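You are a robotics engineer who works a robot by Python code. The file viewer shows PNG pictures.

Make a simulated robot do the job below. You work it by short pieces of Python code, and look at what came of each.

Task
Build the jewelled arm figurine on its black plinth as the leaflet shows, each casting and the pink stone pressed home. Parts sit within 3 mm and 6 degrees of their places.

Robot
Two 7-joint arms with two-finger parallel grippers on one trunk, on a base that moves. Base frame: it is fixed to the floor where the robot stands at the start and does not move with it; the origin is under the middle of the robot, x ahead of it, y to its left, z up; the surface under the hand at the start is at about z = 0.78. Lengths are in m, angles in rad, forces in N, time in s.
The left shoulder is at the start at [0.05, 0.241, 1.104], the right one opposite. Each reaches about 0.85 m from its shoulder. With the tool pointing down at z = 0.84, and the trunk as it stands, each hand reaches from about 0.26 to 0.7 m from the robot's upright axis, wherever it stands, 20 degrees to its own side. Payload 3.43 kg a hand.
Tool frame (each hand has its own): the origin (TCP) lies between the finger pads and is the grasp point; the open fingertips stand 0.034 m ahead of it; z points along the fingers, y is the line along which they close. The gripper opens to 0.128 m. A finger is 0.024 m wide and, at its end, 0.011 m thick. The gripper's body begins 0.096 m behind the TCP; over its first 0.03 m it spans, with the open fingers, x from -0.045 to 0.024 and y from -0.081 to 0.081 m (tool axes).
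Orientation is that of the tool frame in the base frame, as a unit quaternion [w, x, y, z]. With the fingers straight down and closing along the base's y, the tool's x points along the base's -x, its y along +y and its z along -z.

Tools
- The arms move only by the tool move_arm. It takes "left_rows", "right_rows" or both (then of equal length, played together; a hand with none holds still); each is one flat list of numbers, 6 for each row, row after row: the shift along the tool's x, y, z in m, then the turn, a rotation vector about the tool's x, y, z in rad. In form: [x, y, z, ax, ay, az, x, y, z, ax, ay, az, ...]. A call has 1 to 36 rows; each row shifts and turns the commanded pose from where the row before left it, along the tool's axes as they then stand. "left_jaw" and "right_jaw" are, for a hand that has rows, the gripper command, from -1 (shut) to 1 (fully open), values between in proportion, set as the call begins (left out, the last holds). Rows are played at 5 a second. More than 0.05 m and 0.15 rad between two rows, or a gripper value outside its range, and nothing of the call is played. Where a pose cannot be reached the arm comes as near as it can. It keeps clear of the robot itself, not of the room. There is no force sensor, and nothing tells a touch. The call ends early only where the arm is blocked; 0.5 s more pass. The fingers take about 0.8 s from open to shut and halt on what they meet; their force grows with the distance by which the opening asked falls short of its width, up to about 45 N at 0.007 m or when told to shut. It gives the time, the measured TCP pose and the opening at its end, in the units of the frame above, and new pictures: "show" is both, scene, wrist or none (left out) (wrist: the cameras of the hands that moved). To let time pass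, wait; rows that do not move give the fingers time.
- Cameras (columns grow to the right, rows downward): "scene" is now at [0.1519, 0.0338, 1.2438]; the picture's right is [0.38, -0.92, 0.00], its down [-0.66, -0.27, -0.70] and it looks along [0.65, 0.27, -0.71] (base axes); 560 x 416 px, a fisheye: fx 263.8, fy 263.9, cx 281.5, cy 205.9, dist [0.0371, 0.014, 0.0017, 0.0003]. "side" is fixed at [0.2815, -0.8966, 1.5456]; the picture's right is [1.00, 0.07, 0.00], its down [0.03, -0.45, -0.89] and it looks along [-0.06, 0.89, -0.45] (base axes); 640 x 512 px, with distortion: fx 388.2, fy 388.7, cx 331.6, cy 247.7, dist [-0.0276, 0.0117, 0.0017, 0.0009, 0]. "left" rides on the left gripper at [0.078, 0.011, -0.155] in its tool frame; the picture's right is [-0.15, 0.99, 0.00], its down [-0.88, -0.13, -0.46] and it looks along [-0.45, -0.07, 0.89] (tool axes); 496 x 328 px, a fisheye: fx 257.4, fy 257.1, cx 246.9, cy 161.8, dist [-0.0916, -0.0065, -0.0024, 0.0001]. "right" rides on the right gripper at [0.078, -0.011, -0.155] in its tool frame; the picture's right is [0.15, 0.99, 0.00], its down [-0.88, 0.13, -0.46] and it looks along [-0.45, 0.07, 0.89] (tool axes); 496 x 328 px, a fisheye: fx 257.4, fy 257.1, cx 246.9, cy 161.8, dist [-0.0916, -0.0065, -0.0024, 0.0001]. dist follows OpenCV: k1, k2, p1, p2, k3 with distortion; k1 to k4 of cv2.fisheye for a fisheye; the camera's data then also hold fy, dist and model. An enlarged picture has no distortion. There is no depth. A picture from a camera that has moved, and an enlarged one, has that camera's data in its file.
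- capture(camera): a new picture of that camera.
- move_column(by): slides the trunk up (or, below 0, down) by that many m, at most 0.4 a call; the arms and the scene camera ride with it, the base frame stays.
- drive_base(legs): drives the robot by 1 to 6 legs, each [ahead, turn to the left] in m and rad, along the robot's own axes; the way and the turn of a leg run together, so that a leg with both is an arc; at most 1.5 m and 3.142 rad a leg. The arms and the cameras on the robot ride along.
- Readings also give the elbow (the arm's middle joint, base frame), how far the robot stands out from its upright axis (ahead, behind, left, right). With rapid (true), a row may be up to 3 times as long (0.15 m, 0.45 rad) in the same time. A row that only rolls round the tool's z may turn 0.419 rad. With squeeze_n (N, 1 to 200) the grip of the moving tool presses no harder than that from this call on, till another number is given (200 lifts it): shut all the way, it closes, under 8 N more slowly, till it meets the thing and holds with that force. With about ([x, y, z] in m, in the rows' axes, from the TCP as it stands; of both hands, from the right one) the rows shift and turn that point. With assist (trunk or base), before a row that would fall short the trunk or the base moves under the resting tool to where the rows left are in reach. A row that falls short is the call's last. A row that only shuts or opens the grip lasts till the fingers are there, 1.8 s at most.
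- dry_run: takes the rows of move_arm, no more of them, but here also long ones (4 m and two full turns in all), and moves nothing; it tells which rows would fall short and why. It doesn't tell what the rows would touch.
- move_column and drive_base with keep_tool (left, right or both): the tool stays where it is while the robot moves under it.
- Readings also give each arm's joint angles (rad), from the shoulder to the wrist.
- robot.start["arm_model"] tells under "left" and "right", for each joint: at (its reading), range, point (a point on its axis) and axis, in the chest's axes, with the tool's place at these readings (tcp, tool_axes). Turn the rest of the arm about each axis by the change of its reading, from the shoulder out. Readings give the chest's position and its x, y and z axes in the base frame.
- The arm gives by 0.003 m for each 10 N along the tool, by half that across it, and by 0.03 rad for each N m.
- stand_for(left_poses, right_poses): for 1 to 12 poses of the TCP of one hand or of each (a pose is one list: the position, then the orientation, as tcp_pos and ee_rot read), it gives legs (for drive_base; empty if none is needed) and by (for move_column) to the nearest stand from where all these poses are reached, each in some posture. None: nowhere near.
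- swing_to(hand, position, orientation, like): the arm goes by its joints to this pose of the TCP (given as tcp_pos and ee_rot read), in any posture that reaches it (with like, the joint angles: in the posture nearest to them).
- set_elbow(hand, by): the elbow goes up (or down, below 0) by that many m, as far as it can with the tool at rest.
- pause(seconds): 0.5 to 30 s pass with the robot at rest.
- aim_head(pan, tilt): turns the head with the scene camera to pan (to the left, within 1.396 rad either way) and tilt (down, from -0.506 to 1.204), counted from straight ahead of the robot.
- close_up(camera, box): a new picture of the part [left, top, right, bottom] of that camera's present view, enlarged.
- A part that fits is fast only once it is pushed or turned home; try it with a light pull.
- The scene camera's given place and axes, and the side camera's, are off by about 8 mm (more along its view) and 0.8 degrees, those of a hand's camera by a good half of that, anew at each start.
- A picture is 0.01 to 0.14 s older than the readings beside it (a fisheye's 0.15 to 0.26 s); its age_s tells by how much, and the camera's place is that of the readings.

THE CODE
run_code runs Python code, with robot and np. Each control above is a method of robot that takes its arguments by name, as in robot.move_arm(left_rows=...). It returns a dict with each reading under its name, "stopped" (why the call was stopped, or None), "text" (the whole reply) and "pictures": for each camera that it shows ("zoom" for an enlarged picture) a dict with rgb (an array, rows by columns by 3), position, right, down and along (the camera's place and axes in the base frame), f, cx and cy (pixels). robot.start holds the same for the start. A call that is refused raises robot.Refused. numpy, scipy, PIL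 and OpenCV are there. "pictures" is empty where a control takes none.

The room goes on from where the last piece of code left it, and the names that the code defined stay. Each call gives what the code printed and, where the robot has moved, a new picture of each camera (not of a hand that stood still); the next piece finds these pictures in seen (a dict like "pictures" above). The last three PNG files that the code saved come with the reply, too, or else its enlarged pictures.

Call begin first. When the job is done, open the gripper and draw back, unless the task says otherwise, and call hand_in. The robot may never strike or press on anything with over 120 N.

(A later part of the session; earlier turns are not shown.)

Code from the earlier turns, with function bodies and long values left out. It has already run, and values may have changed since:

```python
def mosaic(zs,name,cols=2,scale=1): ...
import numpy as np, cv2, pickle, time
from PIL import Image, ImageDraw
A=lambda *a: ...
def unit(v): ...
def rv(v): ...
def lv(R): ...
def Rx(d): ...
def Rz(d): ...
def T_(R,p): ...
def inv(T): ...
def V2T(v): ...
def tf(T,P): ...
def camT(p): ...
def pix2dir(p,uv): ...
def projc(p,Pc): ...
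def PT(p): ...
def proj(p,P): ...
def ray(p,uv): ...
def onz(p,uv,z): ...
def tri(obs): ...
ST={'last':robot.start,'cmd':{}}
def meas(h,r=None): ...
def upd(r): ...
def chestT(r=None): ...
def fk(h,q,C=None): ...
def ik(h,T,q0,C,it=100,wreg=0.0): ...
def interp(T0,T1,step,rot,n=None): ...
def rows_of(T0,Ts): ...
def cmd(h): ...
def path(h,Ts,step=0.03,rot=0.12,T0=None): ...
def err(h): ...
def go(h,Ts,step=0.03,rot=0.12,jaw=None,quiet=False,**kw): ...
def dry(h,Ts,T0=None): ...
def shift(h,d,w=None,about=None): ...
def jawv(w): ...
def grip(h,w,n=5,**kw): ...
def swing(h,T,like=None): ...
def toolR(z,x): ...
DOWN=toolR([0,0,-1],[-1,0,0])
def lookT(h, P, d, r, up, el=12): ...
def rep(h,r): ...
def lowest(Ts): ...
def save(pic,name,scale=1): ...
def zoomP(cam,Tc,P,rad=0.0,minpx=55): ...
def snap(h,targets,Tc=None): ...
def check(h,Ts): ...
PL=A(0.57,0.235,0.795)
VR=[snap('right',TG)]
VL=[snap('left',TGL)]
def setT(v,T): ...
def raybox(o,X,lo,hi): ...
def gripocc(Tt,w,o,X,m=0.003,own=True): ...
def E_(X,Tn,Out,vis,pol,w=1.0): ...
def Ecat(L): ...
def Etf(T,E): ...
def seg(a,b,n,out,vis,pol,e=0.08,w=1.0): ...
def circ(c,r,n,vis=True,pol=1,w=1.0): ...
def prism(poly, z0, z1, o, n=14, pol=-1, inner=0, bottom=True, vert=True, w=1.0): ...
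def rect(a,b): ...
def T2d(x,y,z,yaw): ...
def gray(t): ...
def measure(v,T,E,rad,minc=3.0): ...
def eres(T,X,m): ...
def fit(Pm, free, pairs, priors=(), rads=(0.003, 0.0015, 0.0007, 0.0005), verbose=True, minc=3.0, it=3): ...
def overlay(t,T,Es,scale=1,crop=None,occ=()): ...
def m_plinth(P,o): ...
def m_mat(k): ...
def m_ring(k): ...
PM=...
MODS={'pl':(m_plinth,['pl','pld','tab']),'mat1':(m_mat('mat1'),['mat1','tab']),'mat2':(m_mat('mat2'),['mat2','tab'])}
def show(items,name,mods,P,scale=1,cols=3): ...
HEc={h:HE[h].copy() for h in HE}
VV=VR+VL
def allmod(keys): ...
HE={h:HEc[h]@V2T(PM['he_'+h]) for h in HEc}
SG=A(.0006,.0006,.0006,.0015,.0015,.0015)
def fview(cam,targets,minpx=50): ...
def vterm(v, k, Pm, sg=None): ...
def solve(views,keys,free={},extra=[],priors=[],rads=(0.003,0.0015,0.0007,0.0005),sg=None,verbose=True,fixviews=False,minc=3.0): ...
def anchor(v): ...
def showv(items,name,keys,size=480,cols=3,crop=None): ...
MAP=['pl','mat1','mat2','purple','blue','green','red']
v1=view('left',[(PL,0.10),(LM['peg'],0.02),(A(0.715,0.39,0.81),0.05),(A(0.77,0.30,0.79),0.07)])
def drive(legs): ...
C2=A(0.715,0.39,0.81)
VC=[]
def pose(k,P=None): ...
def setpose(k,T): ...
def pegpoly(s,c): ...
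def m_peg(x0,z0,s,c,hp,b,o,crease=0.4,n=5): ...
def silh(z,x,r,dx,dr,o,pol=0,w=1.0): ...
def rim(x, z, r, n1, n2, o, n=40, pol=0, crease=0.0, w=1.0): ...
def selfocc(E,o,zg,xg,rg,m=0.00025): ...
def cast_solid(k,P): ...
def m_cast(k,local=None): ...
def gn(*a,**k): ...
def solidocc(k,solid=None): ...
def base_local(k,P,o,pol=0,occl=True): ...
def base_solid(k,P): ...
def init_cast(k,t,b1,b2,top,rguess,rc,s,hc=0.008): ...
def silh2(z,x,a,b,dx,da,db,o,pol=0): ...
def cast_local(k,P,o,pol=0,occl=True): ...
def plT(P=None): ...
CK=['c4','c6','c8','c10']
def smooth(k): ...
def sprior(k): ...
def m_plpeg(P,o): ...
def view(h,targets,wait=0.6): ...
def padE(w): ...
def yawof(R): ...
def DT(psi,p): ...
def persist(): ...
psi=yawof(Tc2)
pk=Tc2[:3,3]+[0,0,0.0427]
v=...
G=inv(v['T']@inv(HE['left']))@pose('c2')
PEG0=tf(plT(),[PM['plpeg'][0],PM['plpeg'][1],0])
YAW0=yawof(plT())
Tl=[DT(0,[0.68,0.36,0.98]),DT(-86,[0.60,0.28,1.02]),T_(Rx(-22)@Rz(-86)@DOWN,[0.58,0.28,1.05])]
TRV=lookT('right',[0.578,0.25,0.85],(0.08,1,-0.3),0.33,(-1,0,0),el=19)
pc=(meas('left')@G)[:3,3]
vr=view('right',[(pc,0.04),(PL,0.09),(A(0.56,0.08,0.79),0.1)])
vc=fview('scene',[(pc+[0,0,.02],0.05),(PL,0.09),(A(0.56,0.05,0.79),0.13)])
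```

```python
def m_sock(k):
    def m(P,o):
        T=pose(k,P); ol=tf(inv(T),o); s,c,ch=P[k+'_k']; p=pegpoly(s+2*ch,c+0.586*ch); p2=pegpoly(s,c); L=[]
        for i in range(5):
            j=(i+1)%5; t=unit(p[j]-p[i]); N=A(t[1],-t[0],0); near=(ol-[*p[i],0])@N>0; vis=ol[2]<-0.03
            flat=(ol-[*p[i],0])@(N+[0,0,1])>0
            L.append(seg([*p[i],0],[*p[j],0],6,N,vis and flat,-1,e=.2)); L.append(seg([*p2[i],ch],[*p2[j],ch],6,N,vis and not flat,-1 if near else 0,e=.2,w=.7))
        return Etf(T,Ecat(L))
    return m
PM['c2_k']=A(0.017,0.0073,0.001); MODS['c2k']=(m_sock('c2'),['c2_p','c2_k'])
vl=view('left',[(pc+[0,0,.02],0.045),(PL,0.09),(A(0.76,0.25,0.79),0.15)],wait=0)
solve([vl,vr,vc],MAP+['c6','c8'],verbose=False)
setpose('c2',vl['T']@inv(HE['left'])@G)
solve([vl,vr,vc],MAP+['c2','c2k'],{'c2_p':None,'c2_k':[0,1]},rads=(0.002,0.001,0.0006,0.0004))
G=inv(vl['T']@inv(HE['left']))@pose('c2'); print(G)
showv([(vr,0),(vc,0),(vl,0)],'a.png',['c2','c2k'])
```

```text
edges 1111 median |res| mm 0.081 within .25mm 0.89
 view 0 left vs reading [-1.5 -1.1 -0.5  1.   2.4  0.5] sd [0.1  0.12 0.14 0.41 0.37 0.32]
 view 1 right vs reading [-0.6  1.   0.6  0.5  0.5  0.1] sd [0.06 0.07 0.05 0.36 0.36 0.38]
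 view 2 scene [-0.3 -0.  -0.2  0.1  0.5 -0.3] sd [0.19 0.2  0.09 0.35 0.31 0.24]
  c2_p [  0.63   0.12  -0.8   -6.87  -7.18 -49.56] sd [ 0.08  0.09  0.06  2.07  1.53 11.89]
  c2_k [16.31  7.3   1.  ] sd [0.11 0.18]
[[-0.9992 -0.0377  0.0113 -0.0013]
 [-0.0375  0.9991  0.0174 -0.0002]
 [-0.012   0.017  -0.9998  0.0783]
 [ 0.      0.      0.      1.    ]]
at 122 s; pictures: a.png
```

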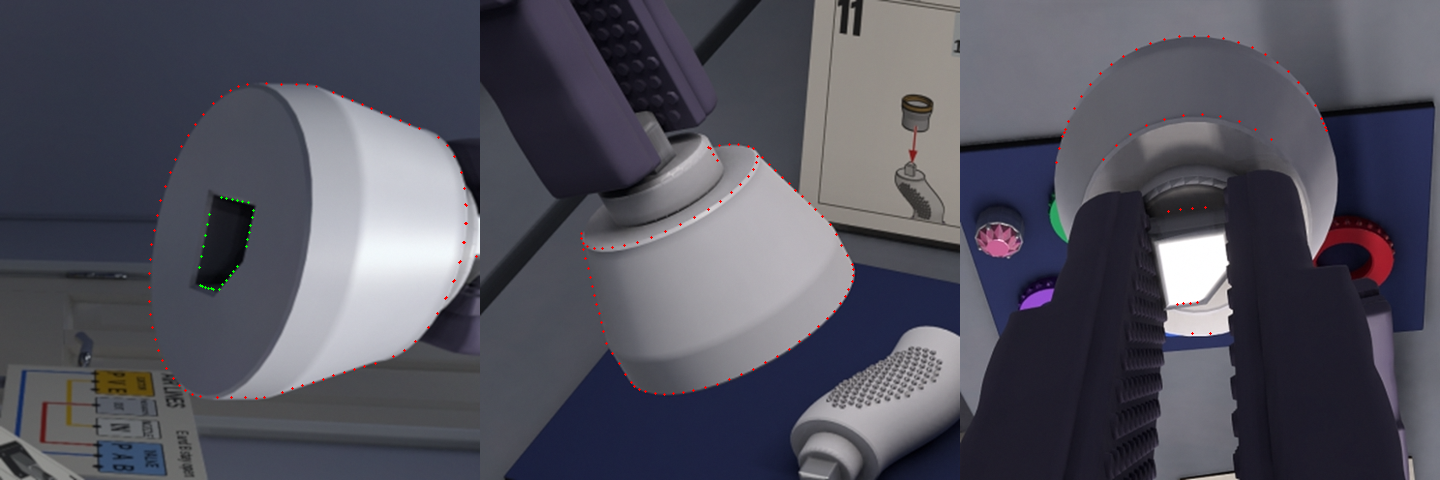

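```python
lib9 = r'''
def perr(T,Tt):
    return np.r_[(T[:3,3]-Tt[:3,3])*1000,np.degrees(lv(T[:3,:3]@Tt[:3,:3].T))]
def gprior(k,sg): 
    sg=A(sg); return [((lambda P:P[k+'_p']/sg),[k+'_p'])]
def toolof(v): return v['T']@inv(HE[v['cam']])
def correct(h,Tpart,Twant,gain=1.0,step=0.01,**kw):
    # moves the commanded pose by the motion that takes Tpart to Twant
    D=Twant@inv(Tpart); return go(h,D@cmd(h),step=step,quiet=True,**kw)
'''
open('lib9.py','w').write(lib9); exec(lib9)
G[:3,:3]=G[:3,:3]@rv([0,0,0.035]); print(G)
anchor(vl)
TG2=T2d(*PEG0,np.radians(YAW0))
up=lambda T,d: T_(T[:3,:3],T[:3,3]+[0,0,d])
go('left',[up(TG2,0.12)@inv(G),up(TG2,0.03)@inv(G)]); go('left',up(TG2,0.013)@inv(G),step=0.006)
def look2(show=True):
    global G
    pc=(meas('left')@G)[:3,3]+[0,0,0.02]
    vl=view('left',[(pc,0.045),(PL,0.09)]); vr=view('right',[(pc,0.045),(PL,0.09),(A(0.55,0.07,0.79),0.1)],wait=0); vc=fview('scene',[(pc,0.05),(PL,0.09),(A(0.56,0.05,0.79),0.12)])
    for v in(vl,vr,vc): v['occ']=v['occ']+[solidocc('c2',base_solid)]
    setpose('c2',toolof(vl)@G); vs=[vl,vr,vc]
    solve(vs,MAP,verbose=False,rads=(0.003,0.0015,0.0007)); setpose('c2',toolof(vl)@G)
    pl0=PM['pl'].copy()
    solve(vs,MAP+['c2'],{'c2_p':None,'pl':None},priors=gprior('c2',[.001,.001,.001,.02,.02,.004]),rads=(0.0015,0.0007,0.0004),verbose=show)
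    G=inv(toolof(vl))@pose('c2'); Tt=plT()@T_(np.eye(3),[PM['plpeg'][0],PM['plpeg'][1],0])
    print('err',perr(pose('c2'),Tt).round(2),'G',(G[:3,3]*1000).round(2),'plinth moved',((PM['pl']-pl0)*1000).round(2),'tool-cmd',perr(toolof(vl),cmd('left')).round(2))
    if show: showv([(vr,0),(vc,0),(vl,0)],'a.png',['c2','pl','plpeg'])
    return Tt,vs
Tt,vs=look2()
```

```text
[[-0.9999 -0.0027  0.0113 -0.0013]
 [-0.0025  0.9998  0.0174 -0.0002]
 [-0.0114  0.0174 -0.9998  0.0783]
 [ 0.      0.      0.      1.    ]]
left at [0.5788 0.2493 0.9125] err [ 2.04 -0.94  3.35 -0.51 -0.34  0.  ] w 0.0131
left at [0.577  0.2481 0.8931] err [ 0.24 -2.14  0.95 -0.43 -0.25 -0.08] w 0.0131
edges 881 median |res| mm 0.082 within .25mm 0.88
 view 0 left vs reading [-0.1 -0.5 -2.2  3.6  1.3  1. ] sd [0.14 0.14 0.17 1.32 1.28 1.07]
 view 1 right vs reading [-0.4  0.8  0.6  1.3  0.8  1. ] sd [0.09 0.08 0.05 0.41 0.41 0.57]
 view 2 scene [-0.3 -0.1  0.1 -0.2  0.7  0.3] sd [0.35 0.4  0.11 0.72 0.64 0.39]
  c2_p [ 1.08  0.58 -2.43 10.23 -5.68  0.47] sd [0.07 0.07 0.06 2.32 1.9  3.98]
  pl [572.32 249.42  63.6 ] sd [0.07 0.07 0.88]
err [-0.03 -2.74 13.89 -0.66 -0.79 -0.06] G [-1.84 -0.06 80.57] plinth moved [ 0.23 -0.11 -0.21] tool-cmd [-0.1  -1.85  3.11 -0.36 -0.03 -0.13]
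at 125 s; pictures: scene, left, side, a.png
```

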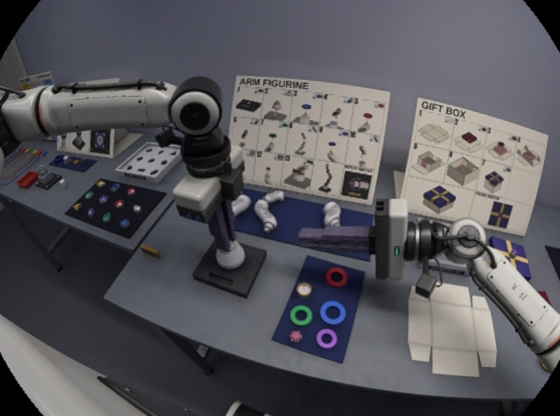

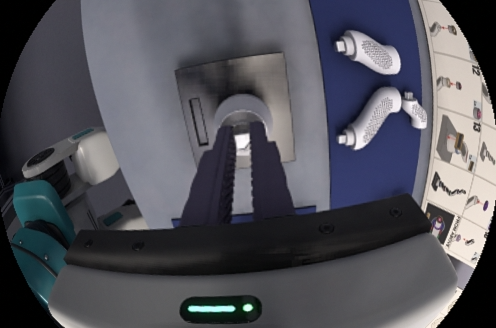

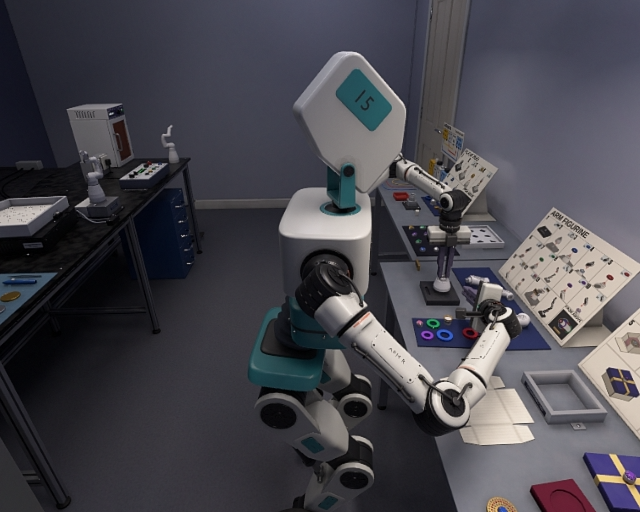

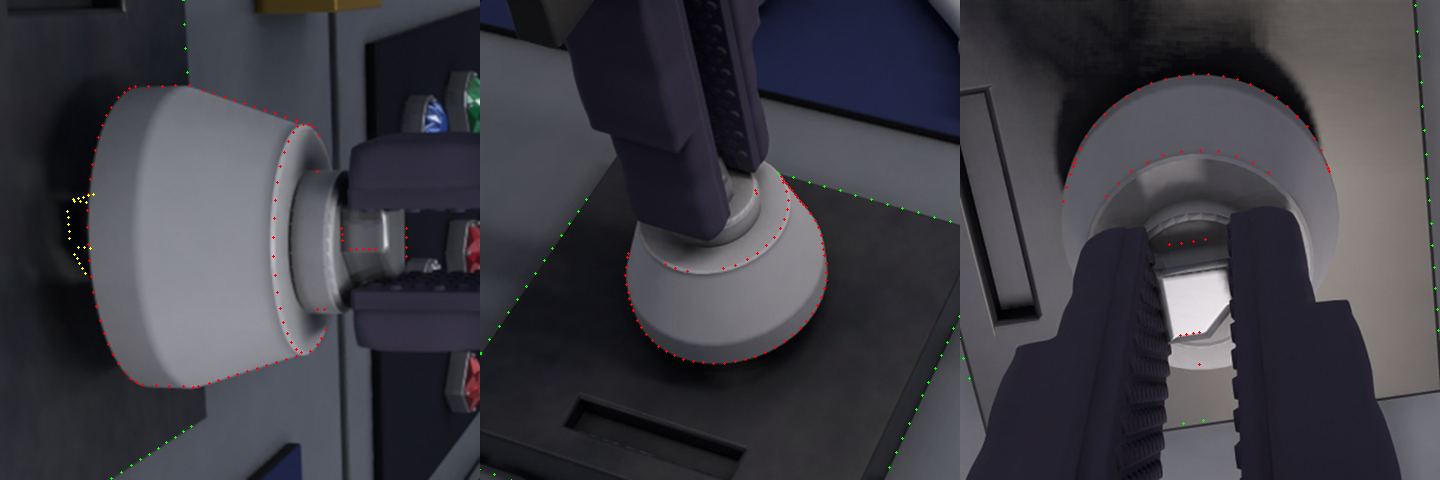

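```python
def rewarp(t,Pc,half,size=480):
    # crop about camera-frame point Pc, fixed scale
    n=A(Pc)[:2]/Pc[2]; f=size/2/(half/Pc[2]); s=t['f']/f
    M=np.array([[s,0,t['cx']+n[0]*t['f']-s*size/2],[0,s,t['cy']+n[1]*t['f']-s*size/2]])
    return Image.fromarray(cv2.warpAffine(t['rgb'],M,(size,size),flags=cv2.INTER_CUBIC|cv2.WARP_INVERSE_MAP))
Pc=tf(inv(HE['left']),[0,0,0.045])
mosaic([rewarp(x['tiles'][0],Pc,0.033) for x in (v,vl,vs[0])],'a.png',cols=3)
showv([(vs[0],1),(vs[1],1),(vs[1],2)],'b.png',MAP)
```

```text
at 125 s; pictures: a.png, b.png
```

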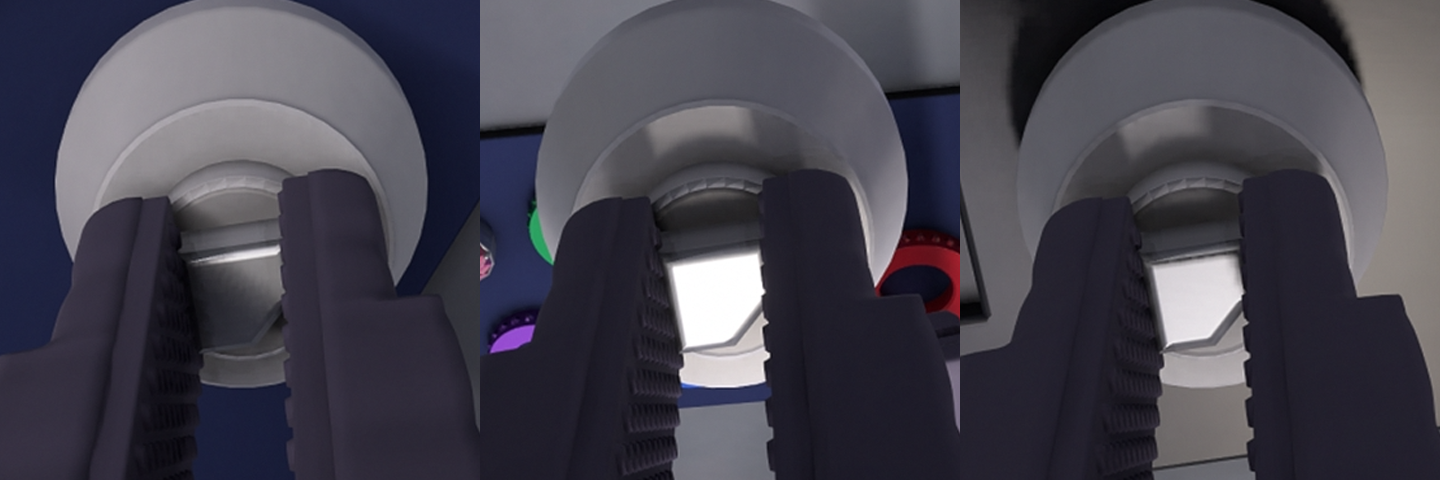

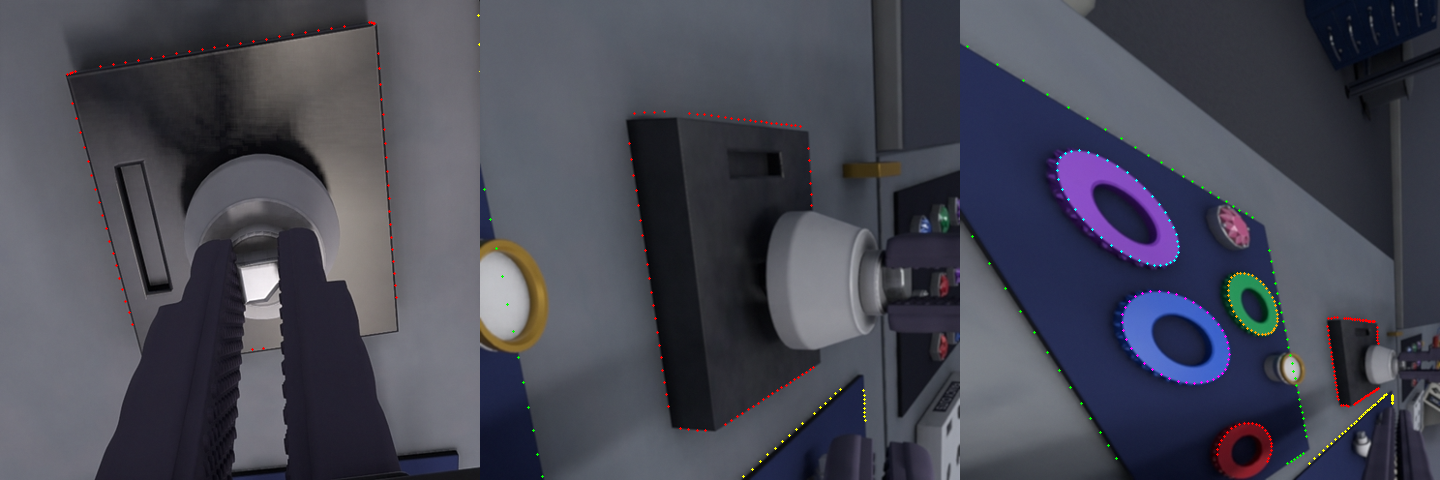

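```python
def m_plinth(P,o):
    x,y,yaw=P['pl']; a,b,zt=P['pld']; T=T2d(x,y,0,yaw); return Etf(T,prism(rect(a,b),P['tab'][0],zt,tf(inv(T),o),n=20,inner=0.5))
MODS['pl']=(m_plinth,['pl','pld','tab'])
PM['pl']=A(0.57209+0.001,0.24953,0.0638); PM['pld'][0]=0.110
for x in VV: x['occ']=[lambda o,X,Tt=x['meas']:gripocc(Tt,0.128,o,X)]
solve(VV,['pl'],{'pl':None,'pld':None},rads=(0.0015,0.001,0.0005),fixviews=True)
showv([(VL[4],0),(VL[8],0),(VR[3],0),(VR[5],0),(VR[6],0),(VL[6],0)],'a.png',['pl'],size=496)
```

```text
edges 1818 median |res| mm 0.107 within .25mm 0.76
  pl [572.95 249.56  63.88] sd [0.02 0.02 0.32]
  pld [110.13 120.22 800.88] sd [0.03 0.03 0.03]
at 125 s; pictures: a.png
```

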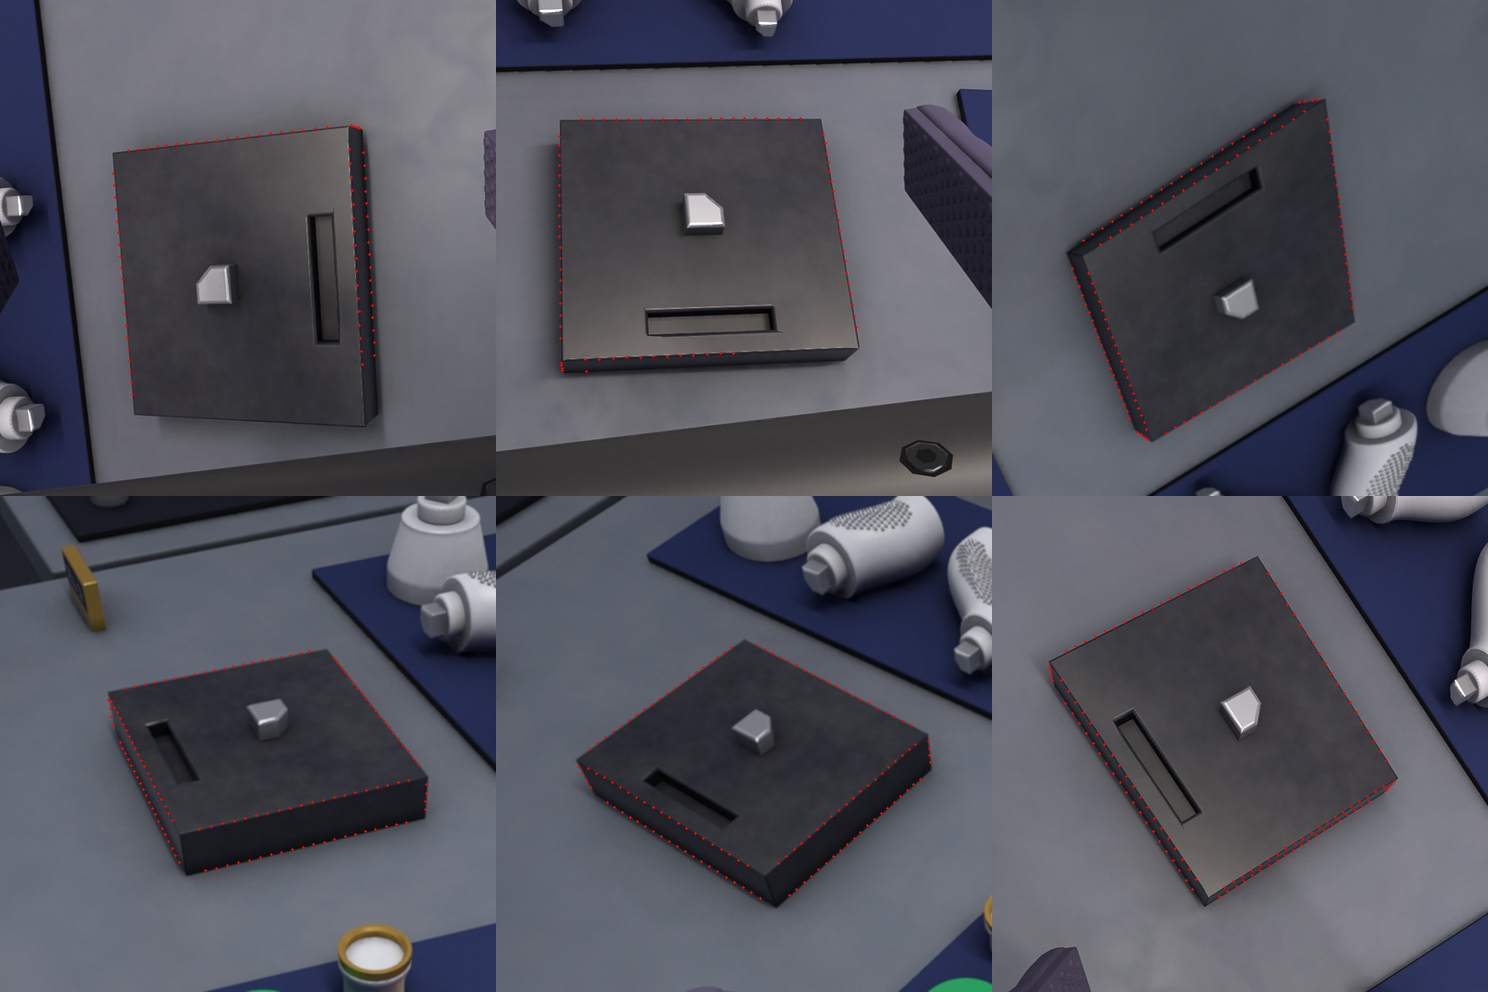

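```python
pairs=[];priors=[]
for i,x in enumerate(VV):
    k='v%d'%i; h=x['cam']
    for mk in MAP: pairs.append((x,x['Tf'],[k,'he_'+h],MODS[mk][0],MODS[mk][1]))
    priors.append((lambda P,k=k:P[k]/SG,[k]))
priors.append(((lambda P:A(P['mat1'][3]-0.2001,P['mat2'][4]-0.4601)/0.0002),['mat1','mat2']))
keys=['tab','pl','pld','mat1','mat2','purple','blue','green','red','he_left','he_right']
sd=fit(PM,{k:None for k in keys+['v%d'%i for i in range(18)]},pairs,priors,rads=(0.001,0.0006,0.0004),it=2)
for k in keys: print(k,(PM[k]*1000).round(2),(sd[k]*1000).round(2))
HE.update({h:HEc[h]@V2T(PM['he_'+h]) for h in HEc})
for x in VV: setT(x,x['Tf'](PM))
solve([v1],MAP,verbose=False)
PM['plpeg'][1]=0.005
solve(VV+[v1],['plpeg'],{'plpeg':[0,1,2,3,4]},rads=(0.0008,0.0004),fixviews=True)
pg=tf(plT(),[0,0.005,0.005])
showv([(VL[4],0),(v1,1),(VR[3],0),(VR[5],0),(VL[3],0),(VL[6],0)],'a.png',['plpeg'],size=330,crop=(pg,0.016))
```

```text
edges 6810 median |res| mm 0.050 within .25mm 0.93
tab [781.09 785.23] [0.41 0.42]
pl [572.96 249.41  64.02] [0.24 0.17 0.75]
pld [109.87 119.94 800.83] [0.06 0.06 0.41]
mat1 [566.18  46.6   19.51 200.19 129.86] [0.23 0.18 0.69 0.09 0.06]
mat2 [750.65 215.25  99.42 149.78 460.1 ] [0.25 0.23 0.73 0.1  0.18]
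purple [499.29  19.99 793.72  17.47] [0.23 0.18 0.41 0.01]
blue [551.24  24.31 793.64  23.47] [0.23 0.18 0.41 0.01]
green [525.46  76.85 793.68  19.46] [0.23 0.17 0.41 0.01]
red [628.77  38.9  793.63  21.52] [0.23 0.19 0.42 0.01]
he_left [-0.63  1.34  1.5   8.6  -1.24  0.35] [0.24 0.26 0.5  0.56 0.56 0.77]
he_right [-0.42 -0.69  2.2   3.57 -1.69  0.37] [0.22 0.24 0.51 0.52 0.52 0.76]
edges 649 median |res| mm 0.161 within .25mm 0.64
  plpeg [ 0.04  4.91 15.64  7.07  9.49  1.2 ] sd [0.03 0.03 0.04 0.07 0.05]
at 125 s; pictures: a.png
```

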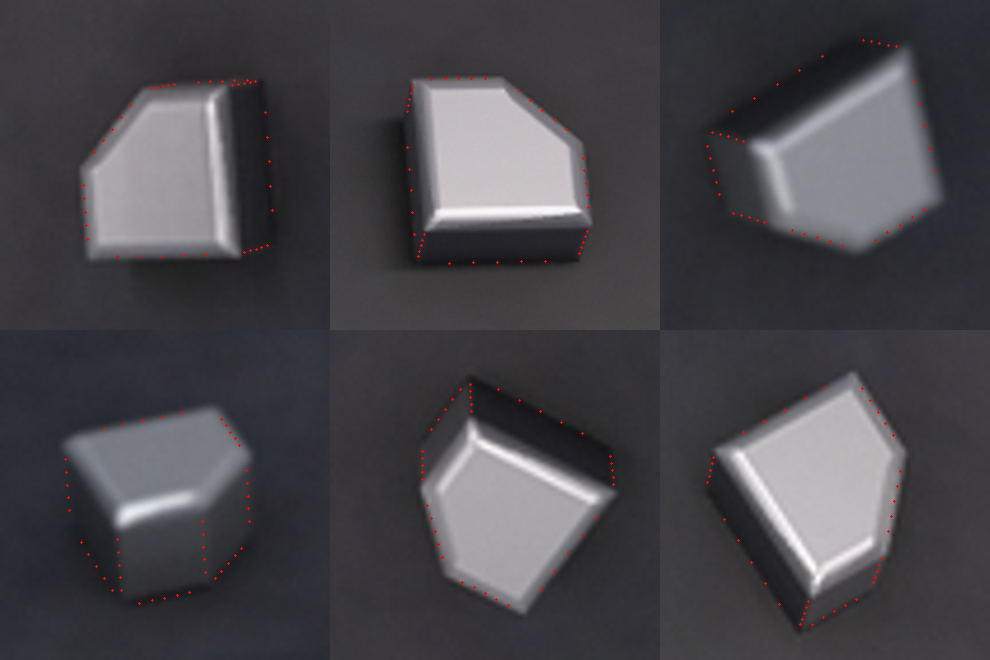

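```python
PM['plpeg'][:3]=[0,0.005,0.016]
solve(VC+[v1],['c2']+CK+MAP,{k+'_p':None for k in CK},rads=(0.001,0.0005),verbose=False) if False else None
G[2,3]=0.0775
Tt,vs=look2(False)
for i in range(2):
    correct('left',pose('c2'),up(Tt,0.012)); Tt,vs=look2(False)
```

```text
err [ 0.27 -2.37 13.26 -1.49 -0.52  0.04] G [-1.56 -0.21 78.05] plinth moved [ 0.22 -0.15 -1.03] tool-cmd [ 0.22 -1.98 -0.02 -0.33 -0.2  -0.15]
err [-0.04  1.06 12.03  0.21  0.37  0.11] G [-1.55 -0.22 78.01] plinth moved [-0.04  0.06  0.16] tool-cmd [ 0.37 -1.19 -0.08 -0.1  -0.03 -0.08]
err [ 0.44 -0.24 11.53 -0.26  0.2   0.11] G [-1.54 -0.2  77.94] plinth moved [ 0.02 -0.06 -0.25] tool-cmd [ 1.07 -1.19 -0.61 -0.33  0.16 -0.05]
at 128 s; pictures: scene, side, 404_zoom.png, 405_zoom.png, 406_zoom.png
```

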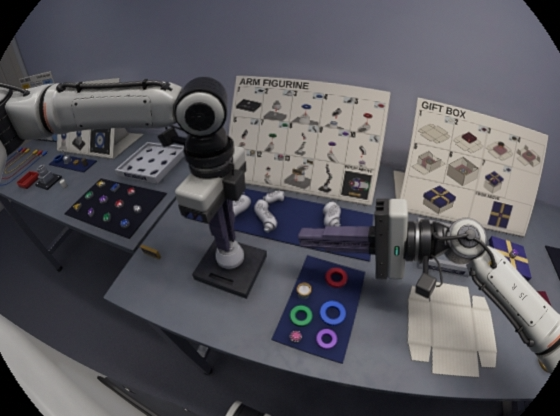

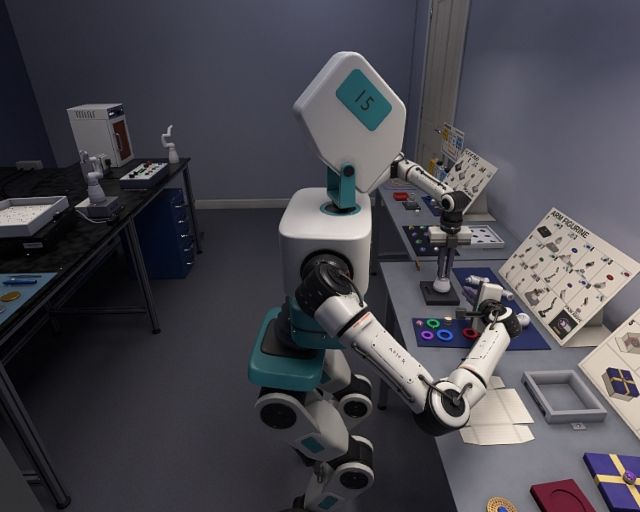

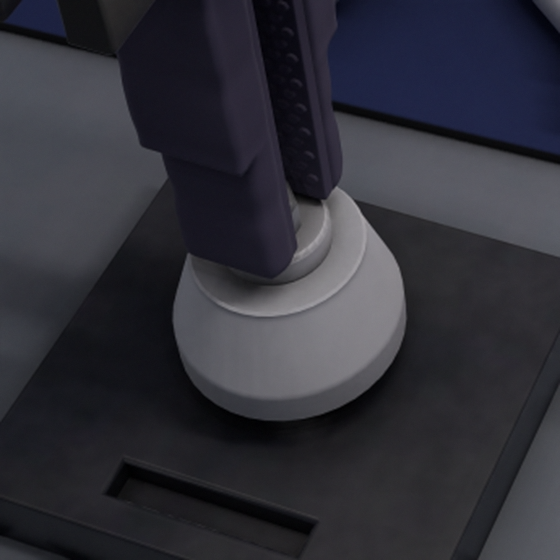

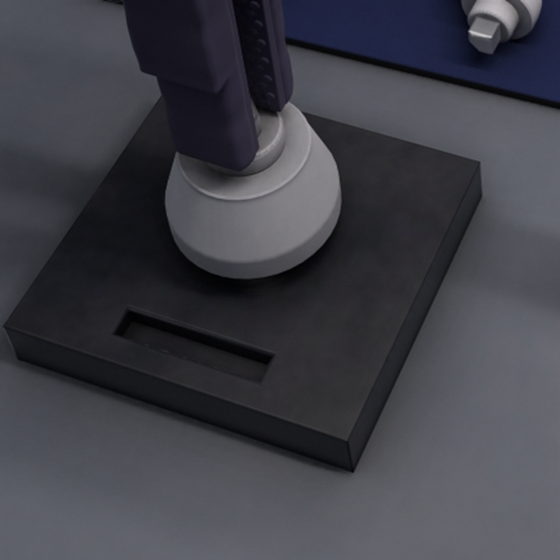

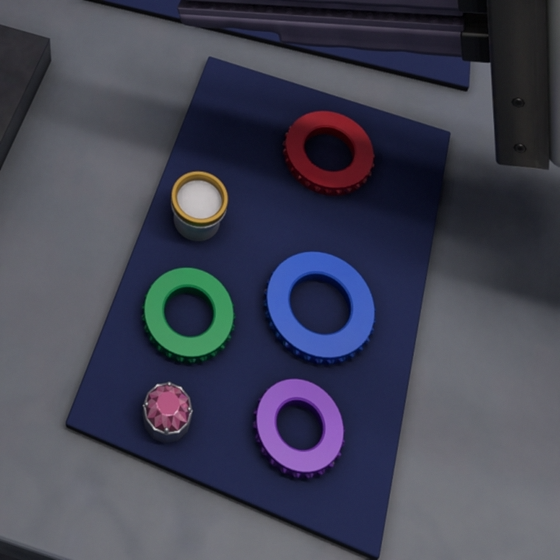

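```python
def blank(): Image.new('RGB',(8,8)).save('a.png')
def nudge(h,e,dz,gain=1.0,step=0.002):
    go(h,shift(h,[-e[0]*gain/1000,-e[1]*gain/1000,dz]),step=step,quiet=True)
e=perr(pose('c2'),Tt); nudge('left',e,-0.0045); Tt,vs=look2(False)
e=perr(pose('c2'),Tt)
if e[2]<8:
    nudge('left',e*0,-0.005); Tt,vs=look2(False)
showv([(vs[1],0)],'a.png',['c2','pl'])
```

```text
err [-0.37 -0.11  6.86 -0.46 -0.17  0.13] G [-1.56 -0.27 78.16] plinth moved [-0.02 -0.01  0.81] tool-cmd [ 0.51 -1.06 -0.56 -0.49 -0.02  0.01]
err [-0.2  -0.15  2.58 -0.1  -0.31  0.12] G [-1.57 -0.21 78.14] plinth moved [-0.05  0.    0.46] tool-cmd [ 0.25 -1.41  0.13 -0.26 -0.25  0.02]
at 131 s; pictures: scene, left, side, a.png
```

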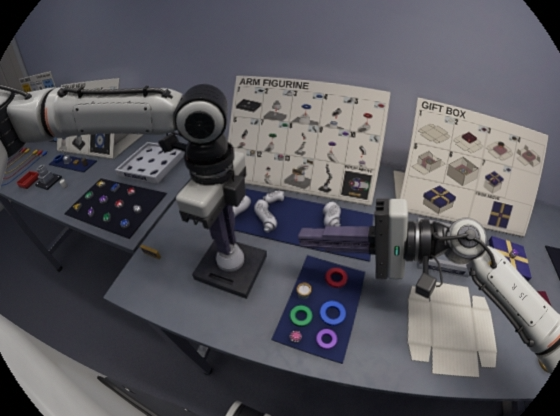

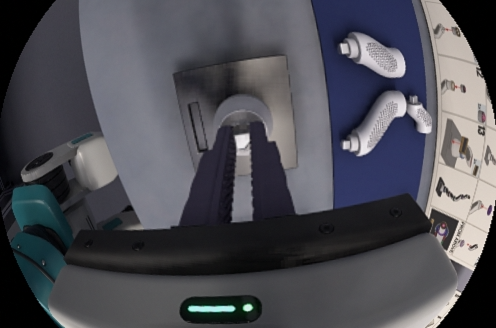

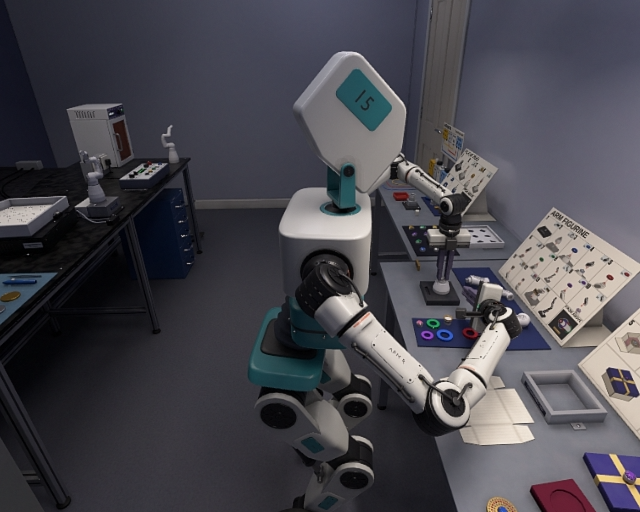

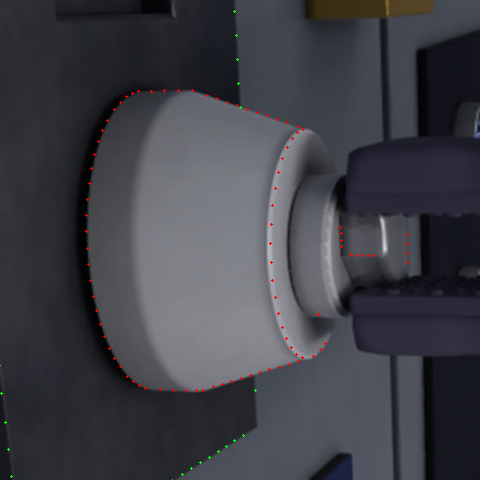

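```python
for i in range(4):
    nudge('left',[0,0],-0.0025); Tt,vs=look2(False)
showv([(vs[1],0)],'a.png',['c2','pl'])
```

```text
err [-0.05  0.02  0.14 -0.75  0.07  0.16] G [-1.95 -0.34 78.12] plinth moved [-0.01 -0.02 -0.51] tool-cmd [ 0.97 -0.75  0.19 -0.35  0.1  -0.03]
err [ 0.01  0.02 -0.16 -1.34  0.24  0.15] G [-2.57 -0.61 77.94] plinth moved [-0.   -0.02  0.29] tool-cmd [ 1.   -0.35  2.24 -0.18 -0.09 -0.03]
err [ 0.02  0.03 -0.2  -1.54  0.37  0.19] G [-2.71 -0.69 77.96] plinth moved [-0.06 -0.13 -0.3 ] tool-cmd [ 0.97 -0.32  4.72 -0.19 -0.14 -0.05]
err [ 0.03  0.04 -0.18 -1.54  0.38  0.23] G [-2.75 -0.77 77.93] plinth moved [ 0.03 -0.02 -0.23] tool-cmd [ 1.08 -0.46  7.21 -0.06 -0.14 -0.06]
at 136 s; pictures: scene, side, a.png
```

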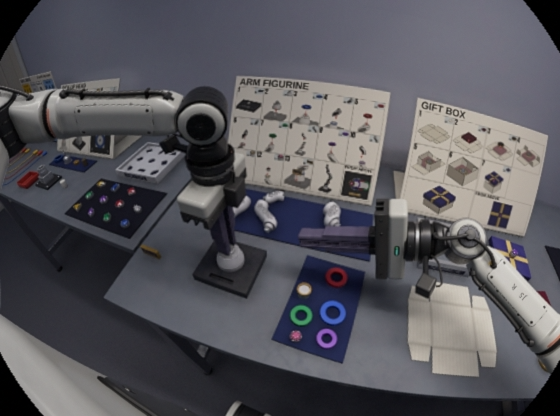

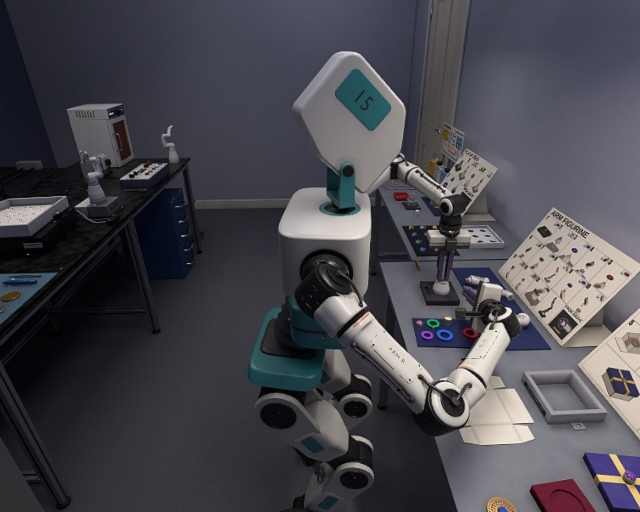

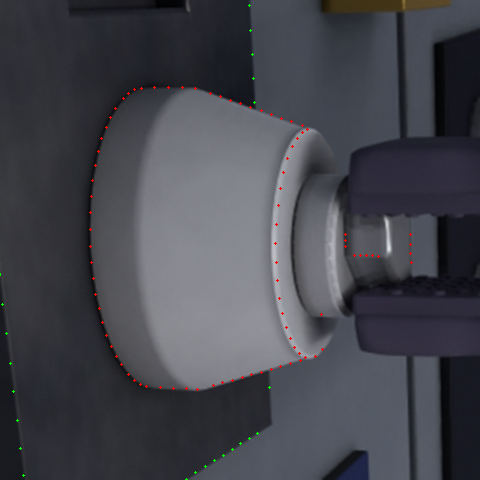

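```python
nudge('left',[0,0],-0.003); upd(robot.pause(seconds=0.5)); print(err('left'))
nudge('left',[0,0],0.0102); Tt,vs=look2(False)
nudge('left',[0,0],0.0025); Tt,vs=look2(False)
showv([(vs[1],0),(vs[1],1)],'a.png',['c2','pl'])
```

```text
[ 1.6914  0.0565 10.1829 -0.0075 -0.4341  0.069 ]
err [ 0.03  0.04 -0.17 -1.66  0.37  0.29] G [-2.93 -0.88 77.81] plinth moved [ 0.05  0.02 -0.55] tool-cmd [ 1.07 -0.33 -0.09  0.01 -0.25 -0.08]
err [ 0.04  0.07 -0.14 -1.64  0.38  0.25] G [-2.91 -0.76 77.84] plinth moved [-0.73 -0.59  0.77] tool-cmd [ 0.44 -0.91 -2.53 -0.01 -0.1  -0.07]
at 140 s; pictures: scene, side, a.png
```

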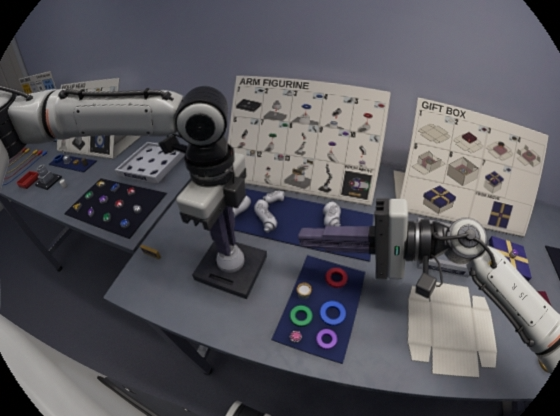

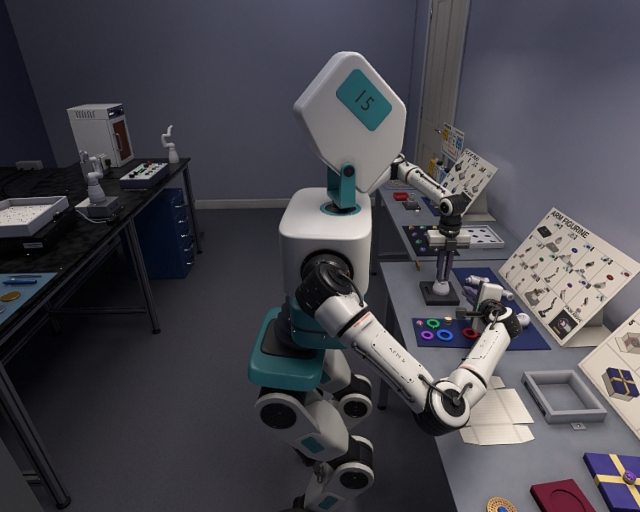

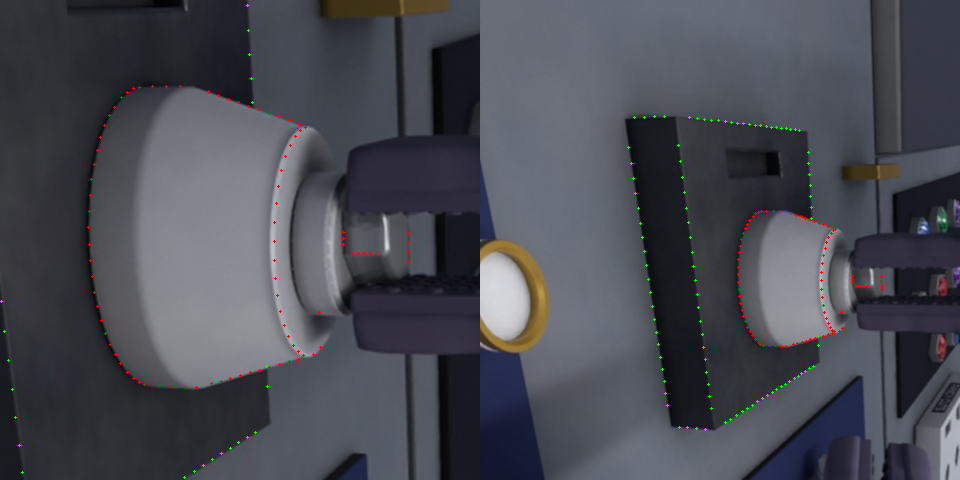

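```python
nudge('left',[0,0],-0.003)
grip('left',0.04); go('left',shift('left',[0,0,0.07]),step=0.015)
def rim(x,z,r,n1,n2,o,n=40,pol=0,crease=0.0,w=1.0):
    crease=crease*CREASE[0]
    E=circ([x,0,z],r,n); u=E[2]; N1=u*n1[0]+[0,0,n1[1]]; N2=u*n2[0]+[0,0,n2[1]]; d=unit(o-E[0]); f1=(d*N1).sum(1); f2=(d*N2).sum(1)
    s=(f1>0)!=(f2>0); cr=(f1>0.1)&(f2>0.1)&(crease>0)
    return E_(E[0],E[1],unit(N1+N2),s|cr,np.where(s,pol,0),np.where(s,w,crease+1e-9))
CREASE=[0]
pc=PEG0+[0,0,0.025]
vl=view('left',[(pc,0.045),(PL,0.09),(A(0.76,0.25,0.79),0.15)]); vr=view('right',[(pc,0.045),(PL,0.09),(A(0.55,0.07,0.79),0.1)],wait=0); vc=fview('scene',[(pc,0.05),(PL,0.09),(A(0.56,0.05,0.79),0.12)])
vs=[vl,vr,vc]
for x in vs: x['occ']=x['occ']+[solidocc('c2',base_solid)]
solve(vs,MAP,{'pl':None},verbose=False)
Tt=plT()@T_(np.eye(3),[0,0.005,0]); setpose('c2',Tt)
solve(vs,MAP+['c2'],{'pl':None,'c2_p':None},rads=(0.001,0.0006,0.0004))
print(perr(pose('c2'),Tt)); setpose('c2',Tt)
showv([(vr,0),(vc,0),(vl,0)],'a.png',['c2','pl'],crop=(pc,0.035),size=520)
```

```text
left width 0.04 err [-0.51 -1.64  0.08 -0.18 -0.11 -0.01]
left at [0.5785 0.2506 0.9476] err [ 2.19  0.56 -0.52 -0.18 -0.11 -0.01] w 0.04
edges 1229 median |res| mm 0.076 within .25mm 0.87
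 view 0 left vs reading [-0.3 -0.7 -0.5  0.1 -0.7 -0.4] sd [0.14 0.12 0.11 0.6  0.78 0.59]
 view 1 right vs reading [-0.9  1.4  0.   1.4  0.8  0.8] sd [0.08 0.07 0.05 0.38 0.36 0.53]
 view 2 scene [-0.1 -0.9 -0.3 -1.5  0.1  0.1] sd [0.32 0.35 0.1  0.64 0.59 0.33]
  pl [572.37 248.59  64.07] sd [0.05 0.06 0.64]
  c2_p [-0.28  0.11 -0.05  0.55 -0.16 13.33] sd [0.06 0.06 0.05 0.97 1.22 7.08]
[ 0.0892  0.2815 -0.0455 -0.0071 -0.032   0.7637]
at 144 s; pictures: scene, left, side, a.png
```

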